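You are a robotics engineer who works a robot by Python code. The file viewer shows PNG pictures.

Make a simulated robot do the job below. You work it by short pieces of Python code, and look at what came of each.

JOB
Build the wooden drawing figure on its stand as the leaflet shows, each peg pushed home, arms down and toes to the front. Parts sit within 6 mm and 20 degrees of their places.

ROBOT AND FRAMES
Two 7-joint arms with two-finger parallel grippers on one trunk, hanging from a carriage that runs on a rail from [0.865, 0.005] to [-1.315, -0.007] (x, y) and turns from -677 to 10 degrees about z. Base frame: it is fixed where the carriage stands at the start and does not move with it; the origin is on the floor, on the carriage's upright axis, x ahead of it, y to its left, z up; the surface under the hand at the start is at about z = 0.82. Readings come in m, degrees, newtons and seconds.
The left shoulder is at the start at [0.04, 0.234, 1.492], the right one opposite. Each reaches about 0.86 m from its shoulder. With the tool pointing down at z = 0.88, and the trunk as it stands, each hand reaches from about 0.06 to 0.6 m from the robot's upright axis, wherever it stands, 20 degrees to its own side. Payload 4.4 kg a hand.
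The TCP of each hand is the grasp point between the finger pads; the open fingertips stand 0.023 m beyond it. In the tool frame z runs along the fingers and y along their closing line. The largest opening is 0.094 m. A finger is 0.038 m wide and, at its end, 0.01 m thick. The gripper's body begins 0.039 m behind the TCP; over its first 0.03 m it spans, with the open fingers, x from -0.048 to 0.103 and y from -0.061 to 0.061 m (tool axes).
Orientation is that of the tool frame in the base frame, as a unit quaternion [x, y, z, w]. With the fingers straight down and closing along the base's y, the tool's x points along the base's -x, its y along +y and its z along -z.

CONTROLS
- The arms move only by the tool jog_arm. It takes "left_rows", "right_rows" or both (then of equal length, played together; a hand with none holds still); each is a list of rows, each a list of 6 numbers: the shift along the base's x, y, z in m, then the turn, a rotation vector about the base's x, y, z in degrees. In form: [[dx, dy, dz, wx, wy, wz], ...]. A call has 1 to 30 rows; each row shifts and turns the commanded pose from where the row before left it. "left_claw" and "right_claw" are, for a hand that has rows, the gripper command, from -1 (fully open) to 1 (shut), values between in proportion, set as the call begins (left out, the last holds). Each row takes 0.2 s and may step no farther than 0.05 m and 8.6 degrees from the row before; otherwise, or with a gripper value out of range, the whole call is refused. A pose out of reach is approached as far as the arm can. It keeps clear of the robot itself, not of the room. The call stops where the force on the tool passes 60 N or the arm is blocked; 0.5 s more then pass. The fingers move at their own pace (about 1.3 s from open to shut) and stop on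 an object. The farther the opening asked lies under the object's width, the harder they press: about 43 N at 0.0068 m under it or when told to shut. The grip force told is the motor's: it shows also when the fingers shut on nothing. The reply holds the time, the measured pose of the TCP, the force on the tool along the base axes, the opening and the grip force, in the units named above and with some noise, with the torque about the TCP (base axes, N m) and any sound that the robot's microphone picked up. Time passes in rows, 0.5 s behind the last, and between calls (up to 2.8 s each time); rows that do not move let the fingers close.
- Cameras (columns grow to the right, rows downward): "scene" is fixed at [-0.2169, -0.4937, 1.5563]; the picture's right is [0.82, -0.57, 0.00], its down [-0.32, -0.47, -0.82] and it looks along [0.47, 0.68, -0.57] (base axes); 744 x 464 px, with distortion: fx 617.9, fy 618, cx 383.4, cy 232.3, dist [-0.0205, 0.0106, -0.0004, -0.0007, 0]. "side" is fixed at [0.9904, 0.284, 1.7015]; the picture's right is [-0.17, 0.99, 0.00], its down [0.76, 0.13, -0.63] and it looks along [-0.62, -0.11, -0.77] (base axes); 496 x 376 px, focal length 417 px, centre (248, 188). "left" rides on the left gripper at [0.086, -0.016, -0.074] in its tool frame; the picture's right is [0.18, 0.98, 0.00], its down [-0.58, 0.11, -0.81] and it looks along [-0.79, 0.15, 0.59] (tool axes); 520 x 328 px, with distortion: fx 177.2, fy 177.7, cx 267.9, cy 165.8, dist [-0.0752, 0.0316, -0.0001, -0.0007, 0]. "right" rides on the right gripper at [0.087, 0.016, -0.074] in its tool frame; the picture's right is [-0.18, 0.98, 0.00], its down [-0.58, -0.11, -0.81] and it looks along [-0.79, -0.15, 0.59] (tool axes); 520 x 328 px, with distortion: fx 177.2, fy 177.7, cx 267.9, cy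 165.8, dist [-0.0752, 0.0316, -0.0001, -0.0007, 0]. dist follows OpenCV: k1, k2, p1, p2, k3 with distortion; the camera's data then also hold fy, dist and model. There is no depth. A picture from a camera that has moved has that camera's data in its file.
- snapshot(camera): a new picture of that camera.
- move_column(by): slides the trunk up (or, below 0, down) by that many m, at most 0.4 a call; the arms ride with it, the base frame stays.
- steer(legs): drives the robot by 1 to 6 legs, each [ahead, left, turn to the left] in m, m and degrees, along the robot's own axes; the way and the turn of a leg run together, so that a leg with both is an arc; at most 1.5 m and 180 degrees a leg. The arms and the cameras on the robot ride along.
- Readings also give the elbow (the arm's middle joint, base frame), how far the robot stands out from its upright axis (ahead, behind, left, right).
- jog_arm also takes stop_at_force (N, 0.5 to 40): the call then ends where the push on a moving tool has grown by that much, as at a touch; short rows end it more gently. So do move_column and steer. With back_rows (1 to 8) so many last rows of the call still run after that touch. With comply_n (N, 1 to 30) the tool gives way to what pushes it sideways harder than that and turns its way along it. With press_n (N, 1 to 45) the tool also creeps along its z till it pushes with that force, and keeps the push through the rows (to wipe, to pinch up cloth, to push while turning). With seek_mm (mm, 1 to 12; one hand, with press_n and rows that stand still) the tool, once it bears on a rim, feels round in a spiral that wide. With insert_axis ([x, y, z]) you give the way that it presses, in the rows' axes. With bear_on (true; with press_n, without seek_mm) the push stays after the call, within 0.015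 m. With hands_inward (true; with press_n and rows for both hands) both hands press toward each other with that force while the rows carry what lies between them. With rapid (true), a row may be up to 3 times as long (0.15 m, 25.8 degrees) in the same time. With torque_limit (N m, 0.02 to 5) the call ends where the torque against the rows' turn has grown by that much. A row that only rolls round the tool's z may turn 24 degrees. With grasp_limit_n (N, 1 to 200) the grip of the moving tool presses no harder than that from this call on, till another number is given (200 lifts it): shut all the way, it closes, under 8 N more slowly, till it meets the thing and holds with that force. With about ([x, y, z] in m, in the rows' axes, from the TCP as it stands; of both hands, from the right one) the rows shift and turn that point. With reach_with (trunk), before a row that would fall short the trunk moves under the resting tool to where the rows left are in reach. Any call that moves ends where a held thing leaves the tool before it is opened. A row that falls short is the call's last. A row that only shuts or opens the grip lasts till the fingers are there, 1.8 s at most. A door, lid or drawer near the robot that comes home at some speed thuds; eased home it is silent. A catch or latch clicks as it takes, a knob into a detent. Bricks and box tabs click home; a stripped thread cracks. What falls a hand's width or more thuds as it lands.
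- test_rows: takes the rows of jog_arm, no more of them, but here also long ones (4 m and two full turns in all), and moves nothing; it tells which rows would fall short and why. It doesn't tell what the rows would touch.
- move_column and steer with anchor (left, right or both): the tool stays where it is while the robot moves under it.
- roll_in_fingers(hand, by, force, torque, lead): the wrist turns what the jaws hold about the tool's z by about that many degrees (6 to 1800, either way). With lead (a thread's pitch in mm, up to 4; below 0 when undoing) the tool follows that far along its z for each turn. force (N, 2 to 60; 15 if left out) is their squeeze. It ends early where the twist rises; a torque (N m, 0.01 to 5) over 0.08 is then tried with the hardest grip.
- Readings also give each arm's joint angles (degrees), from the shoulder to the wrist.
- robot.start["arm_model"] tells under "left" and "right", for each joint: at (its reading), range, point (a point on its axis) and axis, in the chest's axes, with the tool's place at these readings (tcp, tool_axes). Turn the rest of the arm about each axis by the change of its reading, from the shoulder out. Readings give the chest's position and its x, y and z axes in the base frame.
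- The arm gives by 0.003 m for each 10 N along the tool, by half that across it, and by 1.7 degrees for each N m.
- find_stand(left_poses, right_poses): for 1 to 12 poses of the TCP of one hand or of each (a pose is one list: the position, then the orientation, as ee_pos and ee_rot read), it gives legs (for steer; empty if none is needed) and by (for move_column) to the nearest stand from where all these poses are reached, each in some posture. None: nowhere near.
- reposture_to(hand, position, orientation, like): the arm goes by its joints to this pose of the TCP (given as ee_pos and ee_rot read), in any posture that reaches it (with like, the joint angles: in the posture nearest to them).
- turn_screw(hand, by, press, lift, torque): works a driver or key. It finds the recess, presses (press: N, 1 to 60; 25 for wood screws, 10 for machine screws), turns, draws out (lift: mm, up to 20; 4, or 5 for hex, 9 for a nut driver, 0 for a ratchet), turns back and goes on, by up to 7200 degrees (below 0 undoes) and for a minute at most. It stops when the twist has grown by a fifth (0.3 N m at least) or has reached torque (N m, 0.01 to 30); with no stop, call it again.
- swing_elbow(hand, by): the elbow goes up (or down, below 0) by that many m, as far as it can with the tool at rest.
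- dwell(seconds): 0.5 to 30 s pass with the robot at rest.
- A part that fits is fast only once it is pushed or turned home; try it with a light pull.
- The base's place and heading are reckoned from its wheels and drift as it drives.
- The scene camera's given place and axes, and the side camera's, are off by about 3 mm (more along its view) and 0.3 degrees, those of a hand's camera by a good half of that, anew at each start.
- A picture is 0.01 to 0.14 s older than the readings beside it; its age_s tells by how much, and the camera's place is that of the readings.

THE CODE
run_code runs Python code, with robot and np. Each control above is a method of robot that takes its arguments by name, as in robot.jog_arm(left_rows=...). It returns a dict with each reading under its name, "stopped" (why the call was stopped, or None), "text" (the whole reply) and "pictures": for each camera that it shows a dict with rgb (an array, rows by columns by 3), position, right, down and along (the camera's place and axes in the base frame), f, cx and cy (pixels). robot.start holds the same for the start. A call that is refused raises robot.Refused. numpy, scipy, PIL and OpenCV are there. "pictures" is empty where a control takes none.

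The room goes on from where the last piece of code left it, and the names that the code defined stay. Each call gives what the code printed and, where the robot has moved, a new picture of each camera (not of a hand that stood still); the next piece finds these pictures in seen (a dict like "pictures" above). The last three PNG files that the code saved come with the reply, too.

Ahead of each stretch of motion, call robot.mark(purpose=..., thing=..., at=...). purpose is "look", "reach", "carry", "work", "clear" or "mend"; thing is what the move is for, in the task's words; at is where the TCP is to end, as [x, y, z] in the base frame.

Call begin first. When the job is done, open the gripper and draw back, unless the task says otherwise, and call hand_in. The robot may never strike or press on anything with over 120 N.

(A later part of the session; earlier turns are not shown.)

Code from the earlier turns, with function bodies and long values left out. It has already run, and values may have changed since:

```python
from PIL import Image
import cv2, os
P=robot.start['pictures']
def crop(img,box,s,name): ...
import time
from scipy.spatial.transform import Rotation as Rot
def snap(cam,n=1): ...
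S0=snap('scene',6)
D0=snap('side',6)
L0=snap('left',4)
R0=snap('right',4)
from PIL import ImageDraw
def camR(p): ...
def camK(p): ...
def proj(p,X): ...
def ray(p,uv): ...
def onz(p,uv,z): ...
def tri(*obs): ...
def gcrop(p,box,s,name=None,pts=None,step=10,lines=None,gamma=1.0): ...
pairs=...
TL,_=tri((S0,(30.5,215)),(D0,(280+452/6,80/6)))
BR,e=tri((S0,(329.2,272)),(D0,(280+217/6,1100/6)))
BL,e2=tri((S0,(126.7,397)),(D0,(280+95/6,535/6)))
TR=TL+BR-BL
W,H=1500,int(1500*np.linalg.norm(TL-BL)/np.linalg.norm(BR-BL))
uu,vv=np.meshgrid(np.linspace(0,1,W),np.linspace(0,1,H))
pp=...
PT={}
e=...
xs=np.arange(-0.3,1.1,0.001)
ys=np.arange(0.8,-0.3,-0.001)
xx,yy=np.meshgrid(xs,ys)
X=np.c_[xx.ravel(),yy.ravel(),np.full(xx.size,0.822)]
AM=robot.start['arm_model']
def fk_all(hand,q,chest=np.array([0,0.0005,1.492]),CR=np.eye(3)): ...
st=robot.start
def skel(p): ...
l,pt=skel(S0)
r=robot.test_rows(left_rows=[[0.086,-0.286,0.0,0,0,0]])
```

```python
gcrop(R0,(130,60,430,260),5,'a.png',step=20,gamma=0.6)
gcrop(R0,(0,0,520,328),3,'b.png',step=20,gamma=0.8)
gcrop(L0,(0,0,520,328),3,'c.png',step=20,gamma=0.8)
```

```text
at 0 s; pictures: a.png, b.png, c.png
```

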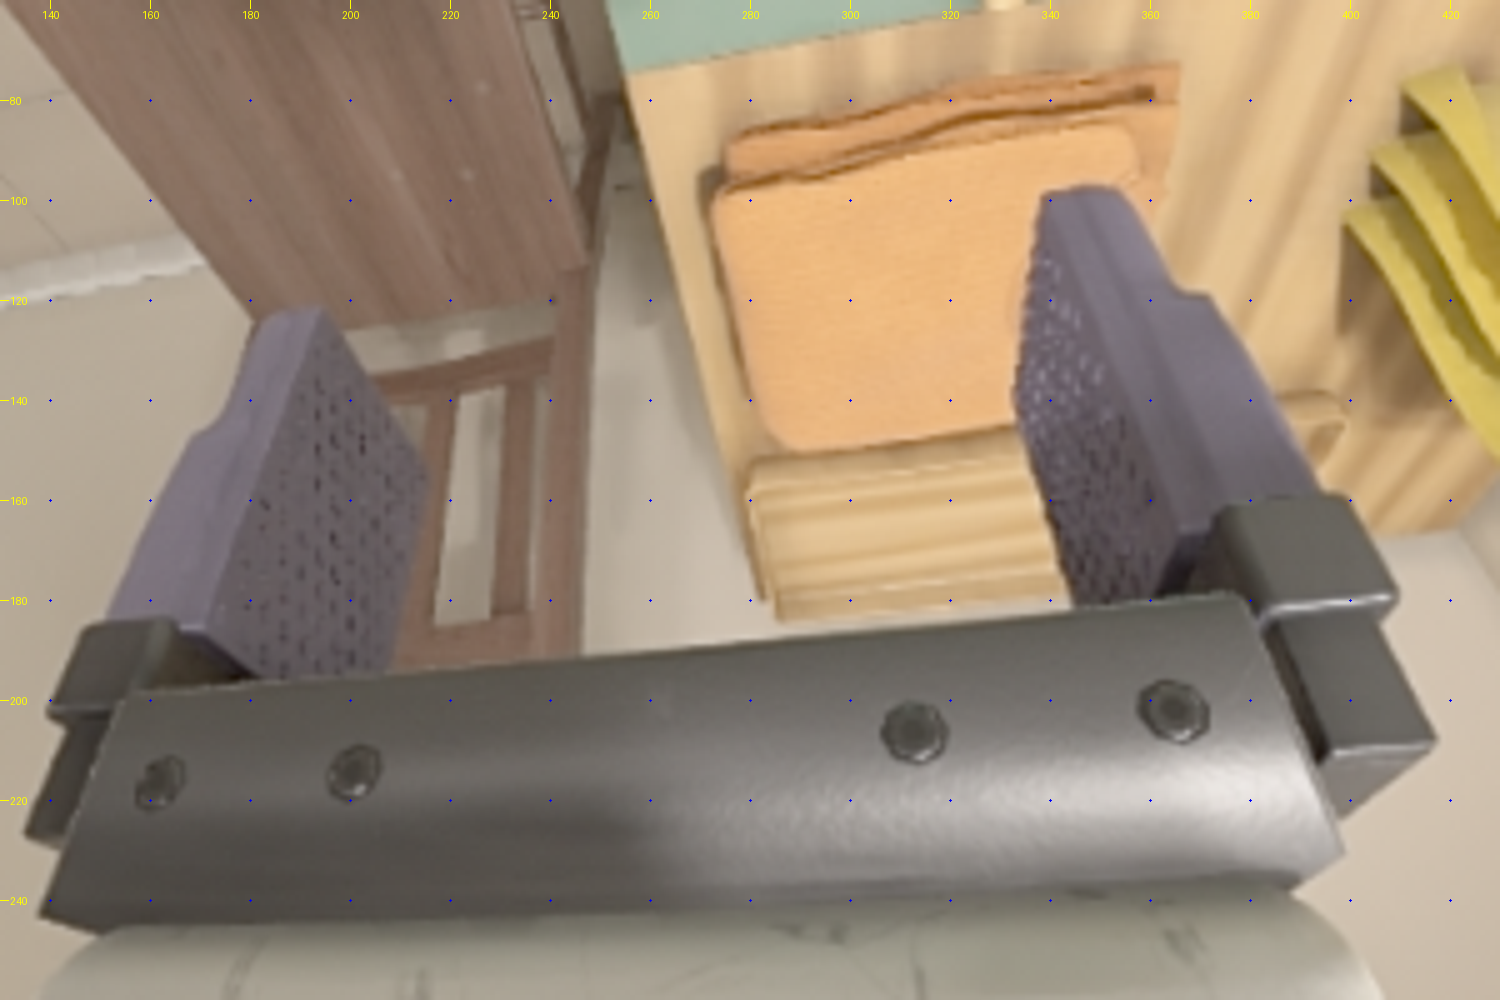

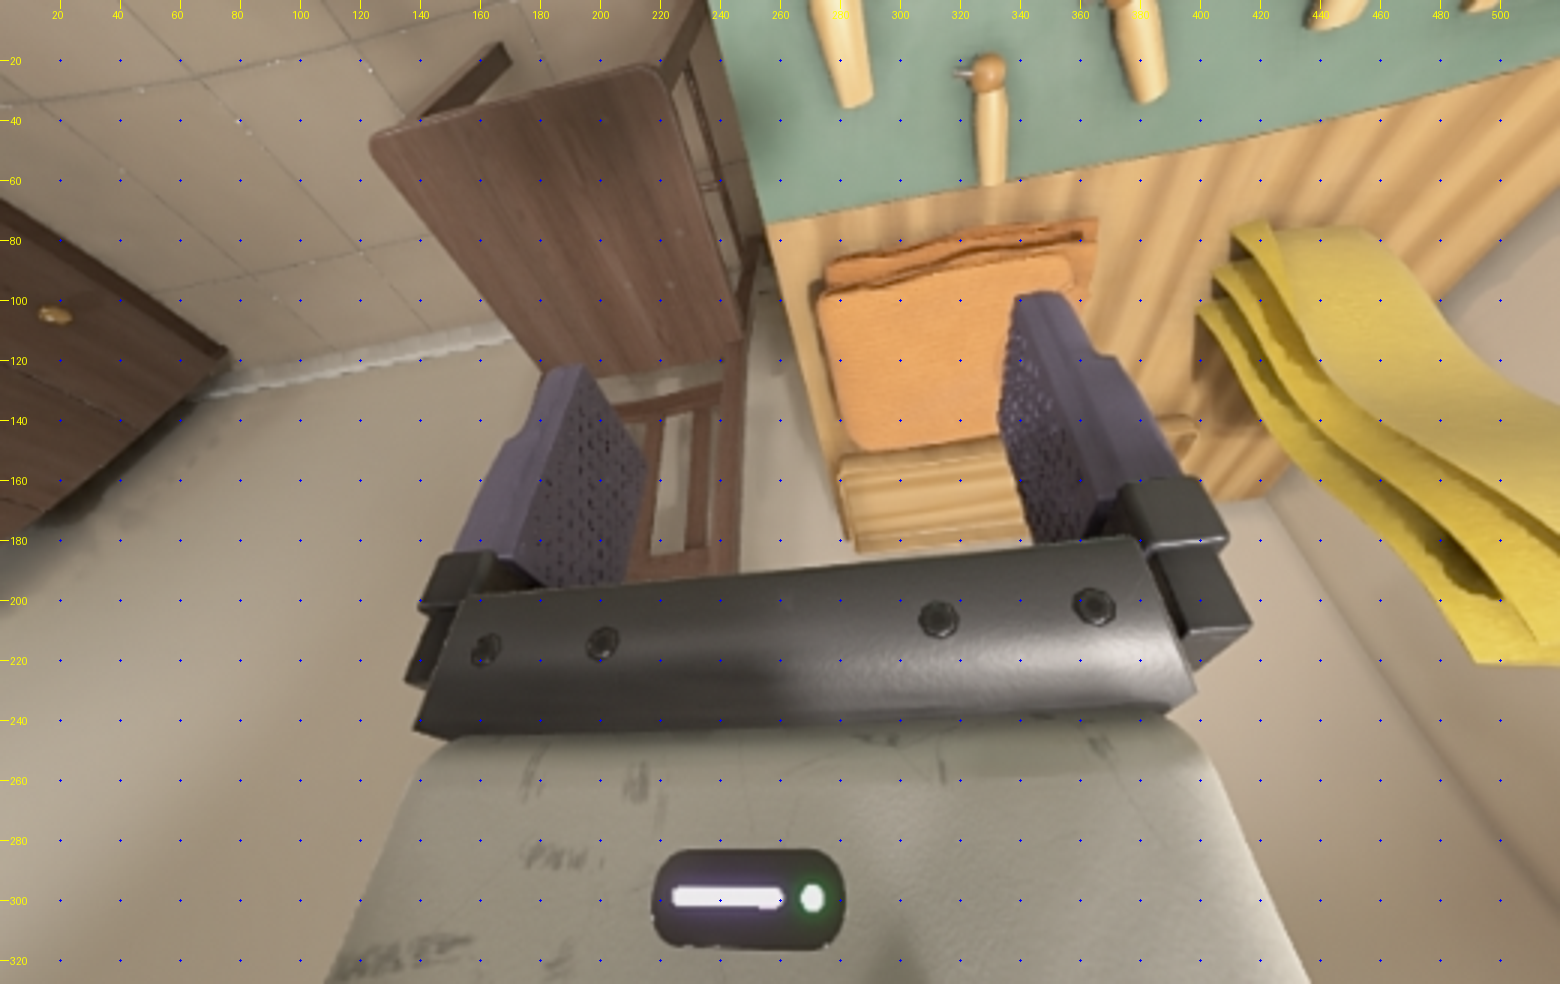

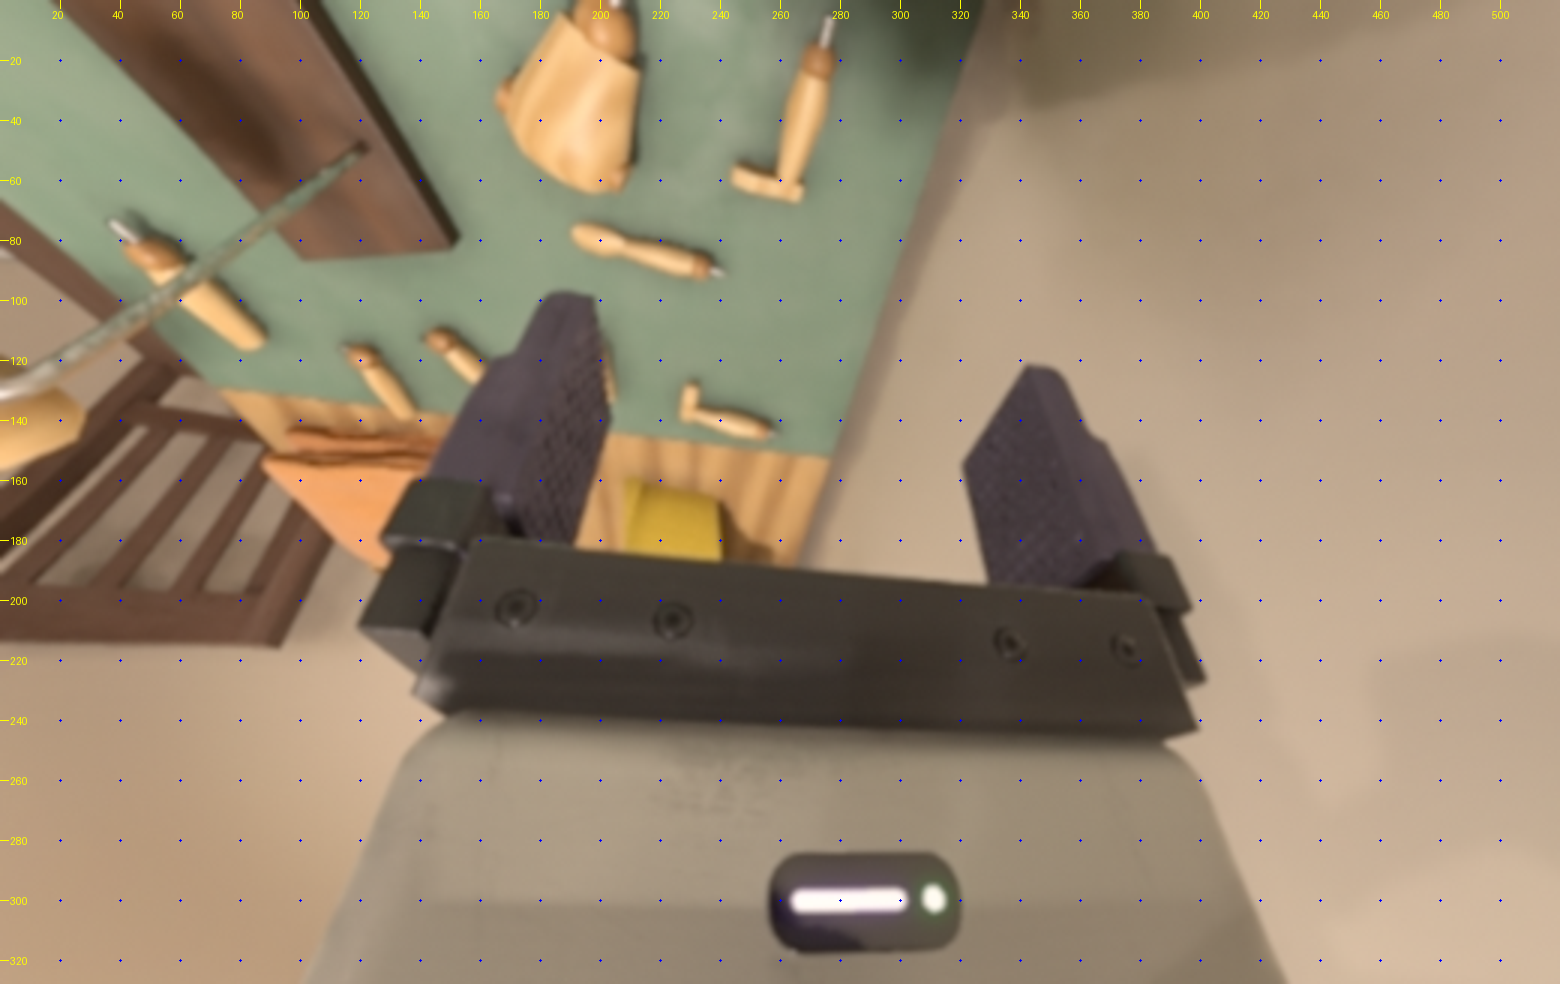

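```python
def pose(st,h): return np.array(st[h+'_ee_pos'],float),Rot.from_quat(st[h+'_ee_rot']).as_matrix()
def cam_in_tool(p,st,h):
    t,R=pose(st,h); q=dict(p)
    q['position']=R.T@(p['position']-t)
    for k in('right','down','along'): q[k]=R.T@p[k]
    return q
RT=cam_in_tool(P['right'],st,'right'); LT=cam_in_tool(P['left'],st,'left')
for q in (RT,LT,cam_in_tool(R0,st,'right'),cam_in_tool(L0,st,'left')): print([q[k] for k in('position','right','down','along')])
def onplane(p,uv,n,d):
    v=ray(p,uv); n=np.array(n,float); return p['position']+v*(d-n@p['position'])/(n@v)
for uv in[(194,121.5),(216,155),(171,186),(207,194)]: print('R-',onplane(RT,uv,[0,1,0],-0.047))
for uv in[(338.5,98),(333,140),(366,167),(345,181)]: print('R+',onplane(RT,uv,[0,1,0],0.047))
for uv in[(354,98),(365,118),(372,119),(393,158),(400,160),(409,179),(417,208)]: print('R+ out',onplane(RT,uv,[1,0,0],0.019))
for uv in[(198,99),(204,140)]: print('L-',onplane(LT,uv,[0,1,0],-0.047))
for uv in[(342,122),(320.5,155)]: print('L+',onplane(LT,uv,[0,1,0],0.047))
# cross-check hand cams on table points
for k,uv in [('shinA tip',(276.5,5.5)),('thighA tip',(36.5,74)),('faB tip',(241.5,91)),('faB end',(190.5,77.5))]:
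    print(k,onz(L0,uv,PT[k][2]),PT[k])
for k,uv in [('uaA ball',(329.6,24.2)),('uaA tip',(317.8,24.2))]:
    print(k,onz(R0,uv,PT[k][2]),PT[k])
print('yellow',onz(R0,(410,77),0.816),onz(R0,(399,103),0.816),onz(R0,(456,77),0.816),onz(L0,(208,160),0.816),onz(L0,(240,166),0.816),onz(S0,(509,190),.816),onz(S0,(533,181),.816),onz(S0,(488,172),.816))
print('table back edge',onz(L0,(328,0),.816),onz(L0,(277,152),.816),onz(R0,(422,165),.816),onz(R0,(520,66),.816))
print('trunk',onplane(S0,(255,196),[1,0,0],-0.075),onplane(S0,(125,65),[1,0,0],-0.075))
for z in (1.0,1.1,1.2,1.3): print(z,onz(D0,(365,365),z),onz(R0,(492,220),z))
```

```text
[array([ 0.0856,  0.016 , -0.0749]), array([-0.1841,  0.9829,  0.0018]), array([-0.5822, -0.1075, -0.8059]), array([-0.7919, -0.1494,  0.592 ])]
[array([ 0.0878, -0.0172, -0.0742]), array([ 0.1859,  0.9826, -0.0004]), array([-0.5823,  0.1099, -0.8055]), array([-0.7914,  0.1499,  0.5926])]
[array([ 0.0856,  0.016 , -0.0749]), array([-0.1841,  0.9829,  0.0018]), array([-0.5822, -0.1075, -0.8059]), array([-0.7919, -0.1494,  0.592 ])]
[array([ 0.0878, -0.0172, -0.0742]), array([ 0.1859,  0.9826, -0.0004]), array([-0.5823,  0.1099, -0.8055]), array([-0.7914,  0.1499,  0.5926])]
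R- [ 0.0193 -0.047   0.0182]
R- [-0.0167 -0.047   0.0185]
R- [ 0.0185 -0.047  -0.0308]
R- [-0.0163 -0.047  -0.0175]
R+ [0.0178 0.047  0.0211]
R+ [-0.018   0.047   0.0202]
R+ [ 0.0169  0.047  -0.0301]
R+ [-0.0184  0.047  -0.016 ]
R+ out [0.019  0.0549 0.0174]
R+ out [ 0.019   0.0553 -0.001 ]
R+ out [ 0.019   0.0583 -0.0024]
R+ out [ 0.019   0.0584 -0.0283]
R+ out [ 0.019   0.0607 -0.0297]
R+ out [ 0.019   0.0602 -0.0391]
R+ out [ 0.019   0.0577 -0.051 ]
L- [ 0.0211 -0.047   0.0193]
L- [-0.0151 -0.047   0.0204]
L+ [0.0205 0.047  0.0202]
L+ [-0.0151  0.047   0.0201]
shinA tip [0.3229 0.5028 0.8308] [0.3226 0.5028 0.8308]
thighA tip [0.5131 0.0621 0.8313] [0.5104 0.0696 0.8313]
faB tip [0.479  0.4607 0.8246] [0.4764 0.4632 0.8246]
faB end [0.4695 0.3535 0.8195] [0.4693 0.3554 0.8195]
uaA ball [0.6022 0.1677 0.8262] [0.6019 0.166  0.8262]
uaA tip [0.6001 0.1465 0.8204] [0.5992 0.1454 0.8204]
yellow [0.7458 0.3737 0.816 ] [0.8196 0.3763 0.816 ] [0.7666 0.4835 0.816 ] [0.7537 0.3671 0.816 ] [0.7677 0.4748 0.816 ] [0.7413 0.3725 0.816 ] [0.8194 0.3707 0.816 ] [0.7603 0.4658 0.816 ]
table back edge [0.3039 0.581  0.816 ] [0.6716 0.5843 0.816 ] [1.1515 0.593  0.816 ] [0.7712 0.5972 0.816 ]
trunk [-0.075  -0.1242  1.3247] [-0.075   0.2089  1.3267]
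1.0 [0.7571 0.4355 1.    ] [1.3226 0.8356 1.    ]
1.1 [0.7903 0.4139 1.1   ] [0.9643 0.5104 1.1   ]
1.2 [0.8236 0.3923 1.2   ] [0.6061 0.1852 1.2   ]
1.3 [0.8569 0.3707 1.3   ] [ 0.2478 -0.14    1.3   ]
at 0 s; pictures: none, as the robot has not moved
```

```python
src=r'''
import numpy as np
from scipy.spatial.transform import Rotation as Rot
def U(v): v=np.array(v,float); return v/np.linalg.norm(v)
def Rv(ax,deg): return Rot.from_rotvec(U(ax)*np.radians(deg)).as_matrix()
def rx(a): c,s=np.cos(a),np.sin(a); return np.array([[1,0,0],[0,c,-s],[0,s,c]])
def ry(a): c,s=np.cos(a),np.sin(a); return np.array([[c,0,s],[0,1,0],[-s,0,c]])
def rz(a): c,s=np.cos(a),np.sin(a); return np.array([[c,-s,0],[s,c,0],[0,0,1]])
EX,EY,EZ=np.eye(3)
T0=np.diag([-1.,1,-1])
LO=np.array([-66,-23,-147,2,-164,-115,-172.]);HI=np.array([170,147,147,144,164,115,172.])
UA=np.array([0.0313,0,-0.3745]);FA=np.array([-0.0313,0,-0.3255]);LW=0.162
def sg(h): return 1 if h=='left' else -1
def chest(B): # B=(x,y,z,heading)
    return np.array(B[:3],float),rz(np.radians(B[3]))
def fk(h,q,B):
    s=sg(h);a=np.radians(q);c,CR=chest(B)
    S=c+CR@np.array([0.04,s*0.2344,0])
    R3=CR@ry(-a[0])@rx(s*a[1])@rz(s*a[2]);E=S+R3@UA
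    R4=R3@ry(-a[3]);W=E+R4@FA
    R5=R4@rz(s*a[4]);R=R5@ry(-a[5])@rz(s*a[6])@T0
    return dict(S=S,E=E,W=W,R3=R3,R4=R4,R5=R5,R=R,p=W+R[:,2]*LW)
_q4=np.radians(np.linspace(10.3,150,2000));_d=np.array([np.linalg.norm(UA+ry(-a)@FA) for a in _q4])
def wrap(a): return (a+180)%360-180
def ik(h,p,R,B,psi):
    """psi: swivel deg (0: elbow down/back, + outward). returns 2 wrist branches"""
    s=sg(h);c,CR=chest(B)
    w=CR.T@(p-R[:,2]*LW-c)-np.array([0.04,s*0.2344,0]);d=np.linalg.norm(w)
    if d>_d[0] or d<_d[-1]: return []
    q4=np.interp(-d,-_d,_q4);w0=U(UA+ry(-q4)@FA);n=w/d
    y=U(EY-n*n[1]); y=Rv(n,-s*psi*-1)@y if False else Rv(n,s*psi)@y
    R3=np.c_[n,y,np.cross(n,y)]@np.c_[w0,EY,np.cross(w0,EY)].T
    b=np.arcsin(np.clip(-R3[1,2],-1,1));a1=np.arctan2(R3[0,2],R3[2,2]);a3=np.arctan2(R3[1,0],R3[1,1])
    M=(R3@ry(-q4)).T@CR.T@R@T0
    t=np.arccos(np.clip(M[2,2],-1,1));u=np.arctan2(M[1,2],M[0,2]);v=np.arctan2(M[2,1],-M[2,0])
    out=[]
    for (uu,tt,vv) in((u,t,v),(u+np.pi,-t,v+np.pi)):
        out.append(wrap(np.degrees([-a1,s*b,s*a3,q4,s*uu,-tt,s*vv])))
    return out
def swivel(h,q,B):
    f=fk(h,q,B);c,CR=chest(B);n=U(CR.T@(f['W']-f['S']));y0=U(EY-n*n[1]);y=CR.T@f['R3'][:,1]
    return sg(h)*np.degrees(np.arctan2(np.cross(y0,y)@n,y0@y))
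def margin(q): return np.minimum(q-LO,HI-q).min()
def jac(h,q,B):
    s=sg(h);f=fk(h,q,B);c,CR=chest(B);a=np.radians(q)
    ax=[-CR[:,1],s*(CR@ry(-a[0]))[:,0],s*f['R3'][:,2],-f['R3'][:,1],s*f['R4'][:,2],-f['R5'][:,1],-s*f['R'][:,2]]
    pt=[f['S'],f['S'],f['S'],f['E'],f['W'],f['W'],f['W']]
    ax=np.array(ax);pt=np.array(pt)
    return np.vstack([np.cross(ax,f['p']-pt).T,ax.T]),f
# primitives
def box(n,lo,hi,p=np.zeros(3),R=np.eye(3)):
    lo=np.array(lo,float);hi=np.array(hi,float);return ('b',n,p+R@((lo+hi)/2),R,np.abs(hi-lo)/2)
def cap(n,a,b,r,r2=None): return ('c',n,np.array(a,float),np.array(b,float),r,r if r2 is None else r2)
def cyl(n,c,ax,r,hl): return ('y',n,np.array(c,float),U(ax),r,hl)
def sdf(P,X):
    if P[0]=='b':
        d=np.abs((X-P[2])@P[3])-P[4];return np.linalg.norm(np.maximum(d,0),axis=1)+np.minimum(d.max(1),0)
    if P[0]=='c':
        ab=P[3]-P[2];t=np.clip((X-P[2])@ab/max(ab@ab,1e-12),0,1);return np.linalg.norm(X-P[2]-t[:,None]*ab,axis=1)-(P[4]+(P[5]-P[4])*t)
    v=X-P[2];a=v@P[3];d=np.c_[np.linalg.norm(v-a[:,None]*P[3],axis=1)-P[4],np.abs(a)-P[5]]
    return np.linalg.norm(np.maximum(d,0),axis=1)+np.minimum(d.max(1),0)
_g=np.linspace(-1,1,9);_B=np.array([(x,y,z) for x in _g for y in _g for z in _g if (abs(x)==1)+(abs(y)==1)+(abs(z)==1)>=2]+[(0,0,0)])
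_a=np.linspace(0,2*np.pi,20,endpoint=False)
def perp(a):
    u=U(np.cross(a,EX if abs(a[0])<0.8 else EY));return u,np.cross(a,u)
def samp(P):
    if P[0]=='b': return P[2]+(_B*P[4])@P[3].T,0
    if P[0]=='c':
        n=int(min(60,np.linalg.norm(P[3]-P[2])/max(0.4*P[4],0.003)))+2;t=np.linspace(0,1,n);return P[2]+t[:,None]*(P[3]-P[2]),P[4]+(P[5]-P[4])*t
    u,v=perp(P[3]);c=P[4]*(np.cos(_a)[:,None]*u+np.sin(_a)[:,None]*v)
    return np.vstack([P[2]+c+P[3]*P[5]*k for k in(-1,-.5,0,.5,1)]),0
def bs(P):
    if P[0]=='b': return P[2],np.linalg.norm(P[4])
    if P[0]=='c': return (P[2]+P[3])/2,np.linalg.norm(P[3]-P[2])/2+max(P[4],P[5])
    return P[2],np.hypot(P[4],P[5])
def dist(A,Bs,lim=0.05):
    best=(lim,None,None)
    if not A or not Bs: return best
    ca=np.array([bs(a)[0] for a in A]);ra=np.array([bs(a)[1] for a in A]);sa={}
    for b in Bs:
        lb=sdf(b,ca)-ra;sb=None
        for i in np.argsort(lb):
            if lb[i]>best[0]: break
            a=A[i]
            if i not in sa: sa[i]=samp(a)
            if sb is None: sb=samp(b)
            d=min((sdf(b,sa[i][0])-sa[i][1]).min(),(sdf(a,sb[0])-sb[1]).min())
            if d<best[0]: best=(round(float(d),4),a[1],b[1])
    return best
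def grip_geo(h,p,R,w):
    s=sg(h);g=[]
    for k in(1,-1):
        g+=[box('tip',(-.019,k*w/2,0),(.019,k*(w/2+.009),.022),p,R),box('finger',(-.019,k*w/2,-.03),(.019,k*(w/2+.012),0),p,R),box('slide',(-.02,k*w/2,-.053),(.02,k*(w/2+.014),-.03),p,R)]
    g+=[box('rail',(-.026,-.048,-.055),(.026,.048,-.039),p,R),box('body',(-.032,-.05,-.088),(.032,.05,-.052),p,R),
        box('pod',(-.05,-.018,-.098),(-.03,.018,-.055),p,R),cyl('flange',p-R[:,2]*.107,R[:,2],.039,.021),
        box('cam',(.066,-s*.016-.026,-.105),(.108,-s*.016+.026,-.058),p,R),box('bracket',(.03,-s*.016-.018,-.115),(.09,-s*.016+.018,-.085),p,R)]
    return g
def arm_geo(h,q,B,w=None):
    f=fk(h,q,B);g=[cap('upper',f['S'],f['S']+f['R3']@np.array([0,0,-.30]),.066,.058),cyl('elbow',f['E'],f['R3'][:,1],.056,.062),
      cap('fore',f['W']+f['R4'][:,2]*.235,f['W']+f['R4'][:,2]*.05,.05,.04),cyl('wrist',f['W'],f['R5'][:,1],.042,.046),cap('wcable',f['W']-f['R5'][:,1]*.045,f['W']+f['R5'][:,1]*.045,.018)]
    if w is not None: g+=grip_geo(h,f['p'],f['R'],w)
    return g
def trunk_geo(B):
    c,CR=chest(B);return [box('trunk',(-.094,-.15,-.175),(.12,.15,.5),c,CR)]
'''
open('kin.py','w').write(src); exec(src)
B0=(0,0.0005,1.492,0)
for h in('left','right'):
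    q=np.array(st[h+'_joint angles']); f=fk(h,q,B0); ps=swivel(h,q,B0); print(f['p'],f['E'],ps,ik(h,f['p'],f['R'],B0,ps))
def wire(p,G):
    L=[]
    for P_ in G:
        if P_[0]=='b':
            C=np.array([(x,y,z) for x in(-1,1) for y in(-1,1) for z in(-1,1)]); X=P_[2]+(C*P_[4])@P_[3].T
            for i in range(8):
                for j in range(i):
                    if np.abs(C[i]-C[j]).sum()==2: L.append(proj(p,np.linspace(X[i],X[j],4)))
        elif P_[0]=='y':
            X=samp(P_)[0]; L+= [proj(p,np.vstack([X[:20],X[:1]])),proj(p,np.vstack([X[80:],X[80:81]]))]
        else:
            v=U((P_[2]+P_[3])/2-p['position']); d=P_[3]-P_[2]; n=U(np.cross(v,d)) if np.linalg.norm(d)>1e-6 else perp(v)[0]; m=np.cross(n,v)
            a=np.linspace(0,np.pi,10)[:,None]
            X=np.vstack([P_[3]+P_[5]*(np.cos(a)*n+np.sin(a)*m),P_[2]-P_[4]*(np.cos(a)*n+np.sin(a)*m)]); L.append(proj(p,np.vstack([X,X[:1]])))
    return L
G=arm_geo('right',st['right_joint angles'],B0,0.094)+arm_geo('left',st['left_joint angles'],B0,0.094)
gcrop(D0,(0,0,220,215),6,'a.png',step=0,lines=wire(D0,G))
gcrop(D0,(350,0,496,180),6,'b.png',step=0,lines=wire(D0,G))
```

```text
[0.3501 0.4951 1.1049] [0.0249 0.5139 1.2407] 36.095734568583794 [array([-10.5,  47.4,   9. , 108.1,  48.7, -98.3,   7.4]), array([ -10.5,   47.4,    9. ,  108.1, -131.3,   98.3, -172.6])]
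[0.5675 0.0556 1.16  ] [ 0.3505 -0.1865  1.2857] 50.83826591767825 [array([  53.7,   -3.3,  -55.9,   64.8,   41.2, -100.5,   51.8]), array([  53.7,   -3.3,  -55.9,   64.8, -138.8,  100.5, -128.2])]
at 0 s; pictures: a.png, b.png
```

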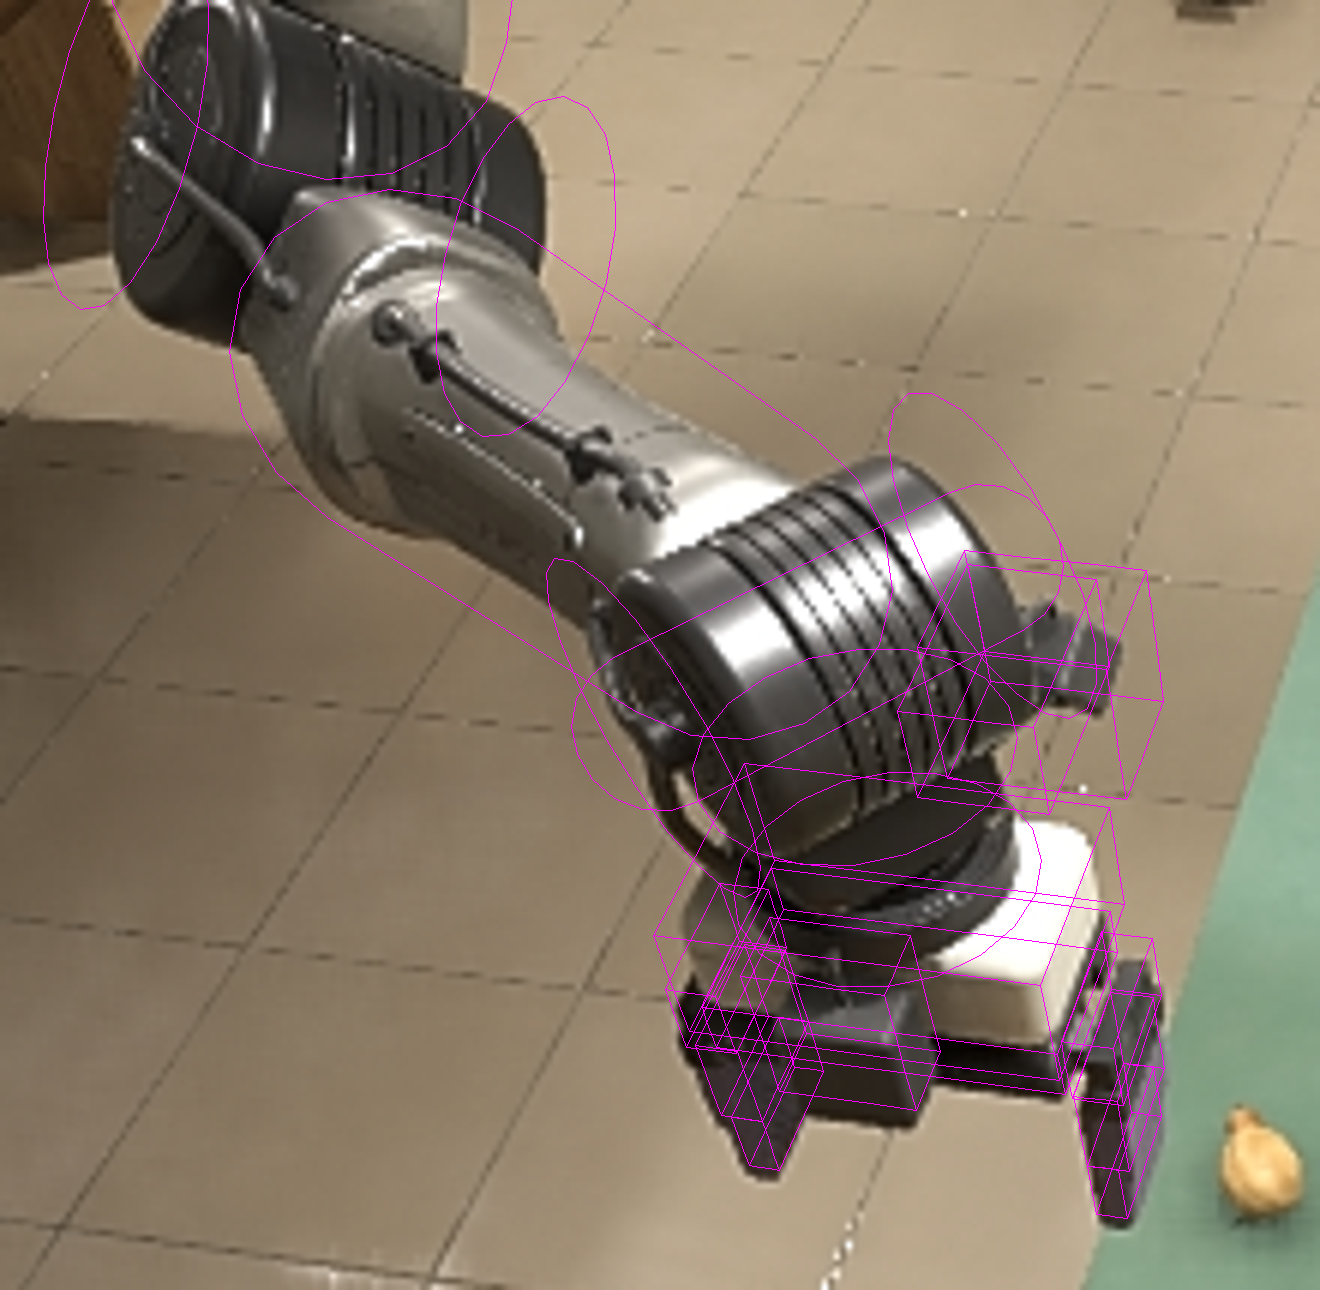

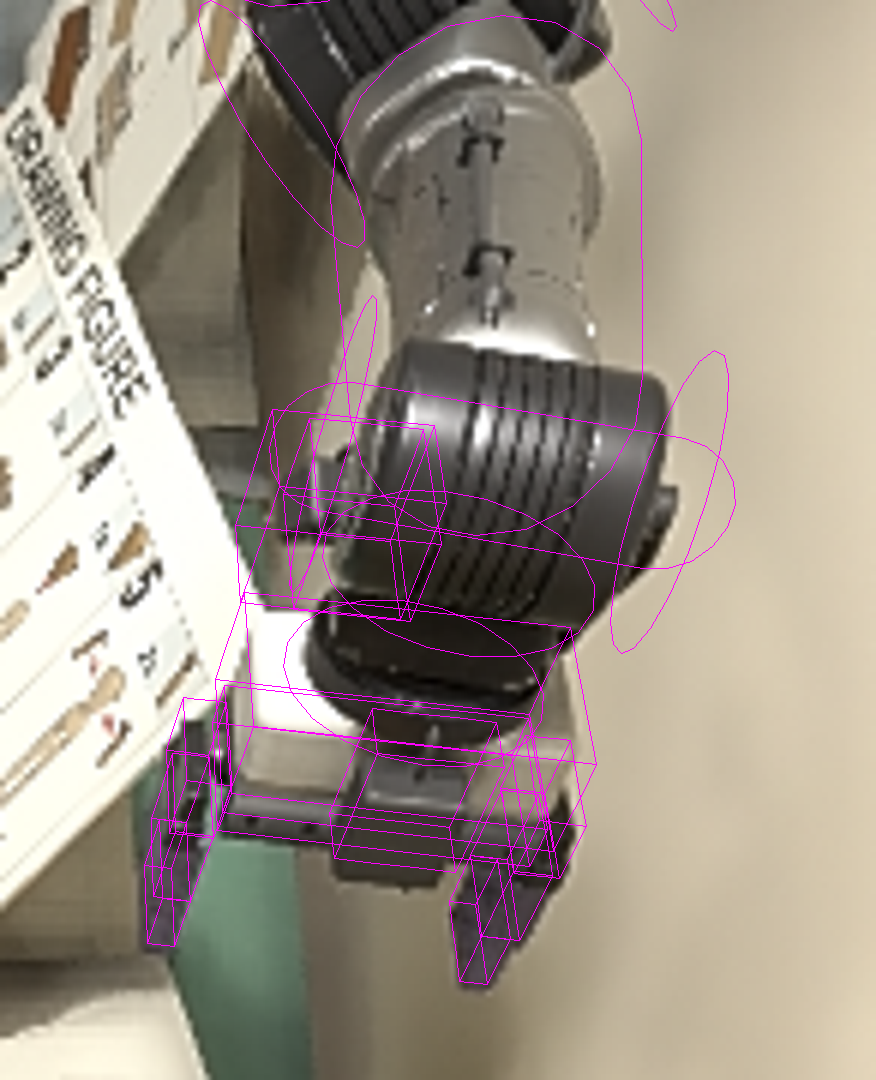

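```python
src=src.replace("box('pod',(-.05,-.018,-.098),(-.03,.018,-.055)","box('pod',(-.049,-.016,-.09),(-.028,.016,-.042)").replace("f['R5'][:,1],.042,.046)","f['R5'][:,1],.041,.039)").replace("*.045,f['W']+f['R5'][:,1]*.045,.018","*.038,f['W']+f['R5'][:,1]*.038,.014")
exec(src)
from scipy.optimize import least_squares
from scipy.spatial import ConvexHull
from scipy import ndimage as ndi
# part frame: origin at the peg's root, +z along the peg (mm in the specs)
_t=np.linspace(0,2*np.pi,28,endpoint=False)
def ring(z,a,b=None,cx=0): 
    b=a if b is None else b
    return np.c_[cx+a*np.cos(_t),b*np.sin(_t),np.full(len(_t),z)]*1e-3
def loft(prof): return np.vstack([ring(*r) for r in prof])
def ell(zc,a,b=None,c=None,zmax=None):
    b=a if b is None else b; c=a if c is None else c
    top=np.pi/2 if zmax is None or zmax-zc>=c else np.arcsin((zmax-zc)/c)
    return loft([(zc+c*np.sin(u),a*np.cos(u),b*np.cos(u)) for u in np.linspace(-np.pi/2,top,13)])
def peg(L=12,r=3): return loft([(0,r),(L-1.5,r),(L,r-1)])
def outline(p,pieces,o,R):
    L=[]
    for X in pieces:
        uv=proj(p,o+X@R.T); hv=ConvexHull(uv).vertices; L.append(uv[np.r_[hv,hv[0]]])
    return L
def sd2(p,pieces,o,R,G):
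    D=np.full(len(G),1e3)
    for X in pieces:
        eq=ConvexHull(proj(p,o+X@R.T)).equations
        D=np.minimum(D,(G@eq[:,:2].T+eq[:,2]).max(1))
    return D
def frame(z,x):
    z=U(z); x=U(np.array(x,float)-z*(np.array(x,float)@z)); return np.c_[x,np.cross(z,x),z]
def dirv(az,el=0): a,e=np.radians([az,el]); return np.array([np.cos(a)*np.cos(e),np.sin(a)*np.cos(e),np.sin(e)])
def adj(p,d):
    q=dict(p); Rr=Rot.from_rotvec(d[3:]).as_matrix(); q['position']=p['position']+d[:3]
    for k in('right','down','along'): q[k]=Rr@p[k]
    return q
# bundle: fixed cameras + hand cameras with priors
obs={k:[(0,a),(1,b)] for k,(a,b) in list(pairs.items())+[(k,v) for k,v in pp.items() if k not in('chest sh1','chest neck','head tip','head neck','shinB toe','chest ball')]}
obs['shinA tip'].append((2,(276.5,5.8)));obs['thighA tip'].append((2,(36.8,74.2)));obs['faB tip'].append((2,(241.5,91)));obs['rodfoot'].append((2,(120.5,49)));obs['c_br(+x,+y)'].append((2,(150.3,83)));obs['c_fr(+x,-y)'].append((2,(101,87)))
obs['uaA ball'].append((3,(329.6,24.2)));obs['uaA tip'].append((3,(317.8,24.2)))
keys=list(obs); cams=[S0,D0,L0,R0]; X0=np.array([tri(*[(cams[c],uv) for c,uv in obs[k][:2]])[0] for k in keys])
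sig=np.array([[.003]*3+[.004]*3]*2+[[.0017]*3+[.004]*3]*2)
def res(x):
    d=x[:24].reshape(4,6);X=x[24:].reshape(-1,3);C=[adj(c,e) for c,e in zip(cams,d)]
    return np.concatenate([(proj(C[c],X[i])[0]-uv)/0.3 for i,k in enumerate(keys) for c,uv in obs[k]]+[(d/sig).ravel()])
s=least_squares(res,np.r_[np.zeros(24),X0.ravel()]); dd=s.x[:24].reshape(4,6); print(dd*1000, s.cost)
XB=dict(zip(keys,s.x[24:].reshape(-1,3)))
for k in keys[:8]: print(k,XB[k])
CAL={'scene':dd[0],'side':dd[1]}
S0c,D0c,L0c,R0c=[adj(c,e) for c,e in zip(cams,dd)]
```

```text
[[ 0.5565  1.0589  1.2607  2.5101 -0.2257 -0.2252]
 [-0.1994 -0.2499  1.5343 -0.7399  1.5735  0.5842]
 [-0.1188 -0.1666 -0.8156  1.365  -0.8316  0.405 ]
 [ 0.0042 -0.0932 -0.0819 -0.1641  0.1087 -0.3278]] 25.208932247483943
hole [0.4357 0.2085 1.0722]
c_fl(-x,-y) [0.3859 0.1406 0.8375]
c_fr(+x,-y) [0.5116 0.1718 0.8371]
c_br(+x,+y) [0.4848 0.2769 0.8376]
c_bl(-x,+y) [0.3595 0.2455 0.8373]
rodfoot [0.4258 0.2485 0.8393]
thighA tip [0.5095 0.0698 0.8362]
thighA ball [0.5297 0.0723 0.8345]
at 0 s; pictures: none, as the robot has not moved
```

```python
def wood(p):
    I=p['rgb']; return (I[...,0]-I[...,1])/(I[...,0]+I[...,1]+1)
def m_thigh(s): # rb, zc, r0, rm, zm, r1, L
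    rb,zc,r0,rm,zm,r1,L=s; z0=-(zc+rb*0.45)
    return [peg(),ell(-zc,rb,zmax=0),loft([(z0,r0),(-zm,rm),(-(zm+L)/2,(rm+r1)/2+0.5),(-L,r1)])]
def m_shin(s): # foot toward +x
    rb,zc,r0,rm,zm,r1,L,ft,fl,fw,fc=s; z0=-(zc+rb*0.45)
    return [peg(),ell(-zc,rb,zmax=0),loft([(z0,r0),(-zm,rm),(-L,r1)]),loft([(-L,fl,fw,fc),(-L-ft,fl,fw,fc)])]
def m_fa(s): # palm normal = x
    rb,zc,r0,rm,zm,r1,L,Le,hw,ht=s; z0=-(zc+rb*0.45)
    return [peg(12,2.5),ell(-zc,rb,zmax=0),loft([(z0,r0),(-zm,rm),(-L,r1)]),ell(-(L-2+Le)/2,ht,hw,(Le-L+2)/2)]
def m_ua(s): # limb leaves toward +x, tilted away from the peg
    rb,zc,r0,rm,zm,r1,L,ang=s
    Q=ry(-np.radians(90-ang))
    return [peg(),ell(-zc,rb,zmax=0),loft([(-rb*0.6,r0),(-zm,rm),(-L,r1)])@Q.T+[0,0,-zc*1e-3]]
def m_chest(s): # lateral = y
    rb,zc,z0,a0,b0,zm,am,bm,L,a1,b1,zs,ys,rs=s
    boss=np.vstack([np.c_[rs*np.cos(_t),np.full(len(_t),k*ys),-zs+rs*np.sin(_t)] for k in(1,-1)])*1e-3
    return [peg(),ell(-zc,rb,zmax=0),loft([(-z0,a0,b0),(-zm,am,bm),(-L,a1,b1)]),boss]
def m_head(s):
    rn,zn,r1,z1,rm,zm,r2,z2,r3,L,k=s
    return [peg(),loft([(0,rn),(-zn,rn)]),loft([(-zn,rn,rn),(-z1,r1*k,r1),(-zm,rm*k,rm),(-z2,r2*k,r2),(-L,r3*k,r3)])]
def initpose(tip,other,x):
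    z=U(tip-other); return tip-z*0.012,frame(z,x)
dz=np.array([0,0,0.005]); g=lambda k: XB[k] if k in XB else PT[k]+dz
PO={'thighA':initpose(g('thighA tip'),g('thighA end'),EZ),'thighB':initpose(g('thighB tip'),g('thighB end'),EZ),
'shinA':initpose(g('shinA tip'),g('shinA ankle'),-EY),'shinB':initpose(g('shinB tip'),g('shinB ankle'),-EX),
'faA':initpose(g('faA tip'),g('faA end'),EZ),'faB':initpose(g('faB tip'),g('faB end'),EZ),
'uaA':initpose(g('uaA tip'),g('uaA ball'),g('uaA end')-g('uaA ball')),'uaB':initpose(g('uaB tip'),g('uaB ball'),g('uaB end')-g('uaB ball')),
'chest':initpose(g('chest tip'),g('chest neck'),EZ),'head':initpose(g('head tip'),g('head ctr'),EZ)}
MOD={'thigh':m_thigh,'shin':m_shin,'fa':m_fa,'ua':m_ua,'chest':m_chest,'head':m_head}
SH={'thigh':[12,9,11.5,13.5,28,10.5,81],'shin':[10,8,9.5,12,24,6.5,70,11,24,10,11],'fa':[8.5,7,8,9.5,24,6,64,96,11,6],'ua':[11,9,9,11,24,9,68,15],
'chest':[15,11,18,13,18,65,20,34,86,14,24,74,36,8],'head':[8,12,15,26,18,42,15,54,7,61,1]}
kind=lambda n: n.rstrip('AB')
def softfit_setup(p,pieces,o,R,pad=4):
    uv=proj(p,o+np.vstack(pieces)@R.T); H,W=p['rgb'].shape[:2]
    x0,y0=np.maximum(uv.min(0)-pad,0).astype(int); x1,y1=np.minimum(uv.max(0)+pad+1,[W,H]).astype(int)
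    xx,yy=np.meshgrid(np.arange(x0,x1),np.arange(y0,y1)); G=np.c_[xx.ravel(),yy.ravel()]
    D=sd2(p,pieces,o,R,G+0.5); G=G[D<pad]; return G
def alpha(p):
    I=p['rgb']; a=I[...,0]-0.92*I[...,1]+0*I[...,2]   # ~ independent of shadow on the mat
    a=I[...,0]-0.83*I[...,1]; loc=ndi.maximum_filter(ndi.gaussian_filter(a,0.7),5)
    return np.clip(a/np.maximum(loc*0.92,45),0,1)
def fit_kind(k,names,cl):
    data=[]
    for n in names:
        for p,bl in cl[n]:
            G=softfit_setup(p,MOD[k](SH[k]),*PO[n]); A=alpha(p)[G[:,1],G[:,0]]
            if n=='shinB' and p is S0c: 
                keep=(np.abs(G[:,0]-442.5)>3)&~((G[:,0]>446)&(G[:,1]<185)); G=G[keep];A=A[keep]
            if n=='faA' and p is S0c: keep=G[:,0]>326; G=G[keep];A=A[keep]
            data.append((n,p,bl,G+0.5,A))
    ns=len(SH[k]); s0=np.array(SH[k],float)
    def un(x):
        return x[:ns],{n:(PO[n][0]+x[ns+6*i:ns+6*i+3]*1e-3,PO[n][1]@Rot.from_rotvec(np.radians(x[ns+6*i+3:ns+6*i+6])).as_matrix()) for i,n in enumerate(names)}
    def rs(x):
        s,po=un(x); pc=MOD[k](s)[1:]
        pr=(s-s0)/3*0.1
        if k=='head': pr[-1]*=20
        return np.concatenate([1/(1+np.exp(np.clip(sd2(p,pc,*po[n],G)/bl,-30,30)))-A for n,p,bl,G,A in data]+[pr,x[ns:]*0.005])
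    x0=np.r_[s0,np.zeros(6*len(names))]
    def jc(x):
        f=rs(x); return np.array([(rs(x+np.eye(len(x))[i]*0.02)-f)/0.02 for i in range(len(x))]).T
    r=least_squares(rs,x0,jac=jc,loss='soft_l1',f_scale=0.2,max_nfev=25); s,po=un(r.x); SH[k]=s; PO.update(po)
    print(k,np.round(s,1),round(r.cost,2))
    for n in names: o,R=PO[n]; print('  ',n,o,'z',R[:,2],'x',R[:,0])
cl={n:[(S0c,0.5),(D0c,0.45)] for n in PO}
for n in('shinA','shinB','faB','chest'): cl[n].append((L0c,0.6))
t=time.time()
for k in MOD: fit_kind(k,[n for n in PO if kind(n)==k],cl)
print(time.time()-t)
def allout(p,names=None): return sum([outline(p,MOD[kind(n)](SH[kind(n)]),*PO[n]) for n in (names or PO)],[])
gcrop(S0c,(310,160,580,360),6,'a.png',lines=allout(S0c),step=0)
gcrop(D0c,(175,175,400,345),7,'b.png',lines=allout(D0c),step=0)
gcrop(L0c,(150,0,300,160),7,'c.png',lines=allout(L0c,['shinA','shinB','faB','chest']),step=0)
```

```text
thigh [10.4  9.7 10.7 13.8 30.6 11.1 80.6] 17.41
   thighA [0.5194 0.0717 0.8353] z [-0.9855 -0.1466  0.0849] x [0.0651 0.1351 0.9887]
   thighB [0.5326 0.354  0.836 ] z [-0.9908 -0.1006  0.0907] x [-0.0333  0.8299  0.5569]
shin [ 9.3 22.1  9.1 11.7 45.2  7.3 85.8 13.3 23.6  2.8 11.4] 53.6
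   shinA [0.3193 0.5036 0.8331] z [-0.9936  0.1079  0.0345] x [-0.1075 -0.9941  0.0154]
   shinB [0.6328 0.5283 0.8352] z [0.128  0.9896 0.0661] x [-0.9895  0.1319 -0.0583]
fa [ 7.7  8.4  7.2  9.  27.1  6.3 63.6 99.  11.6  2.9] 20.14
   faA [0.2765 0.3358 0.831 ] z [ 0.1394 -0.9872  0.0774] x [0.1129 0.0935 0.9892]
   faB [0.4754 0.4526 0.8316] z [0.0782 0.9935 0.0827] x [-0.0491 -0.079   0.9957]
ua [10.6 12.6  8.7 10.4 20.3 10.5 65.6 11. ] 24.95
   uaA [0.6028 0.1556 0.8248] z [-0.0337 -0.9121 -0.4086] x [ 0.9991 -0.0414  0.0099]
   uaB [0.5761 0.2276 0.8267] z [ 0.2716 -0.8725 -0.4062] x [ 0.9203  0.3589 -0.1555]
chest [15.1 16.6 21.5 11.2 21.6 78.2 19.4 37.7 91.5 15.4 24.3 73.7 36.4  9. ] 23.63
   chest [0.3348 0.3988 0.8325] z [-0.8951  0.4308 -0.1145] x [-0.1545 -0.0589  0.9862]
head [ 7.5  9.  15.5 23.5 18.1 38.5 14.9 51.5  5.4 57.8  0.9] 4.22
   head [0.2987 0.0524 0.8293] z [-0.8821 -0.4346 -0.1816] x [-0.1701 -0.0656  0.9832]
7.565446376800537
at 0 s; pictures: a.png, b.png, c.png
```

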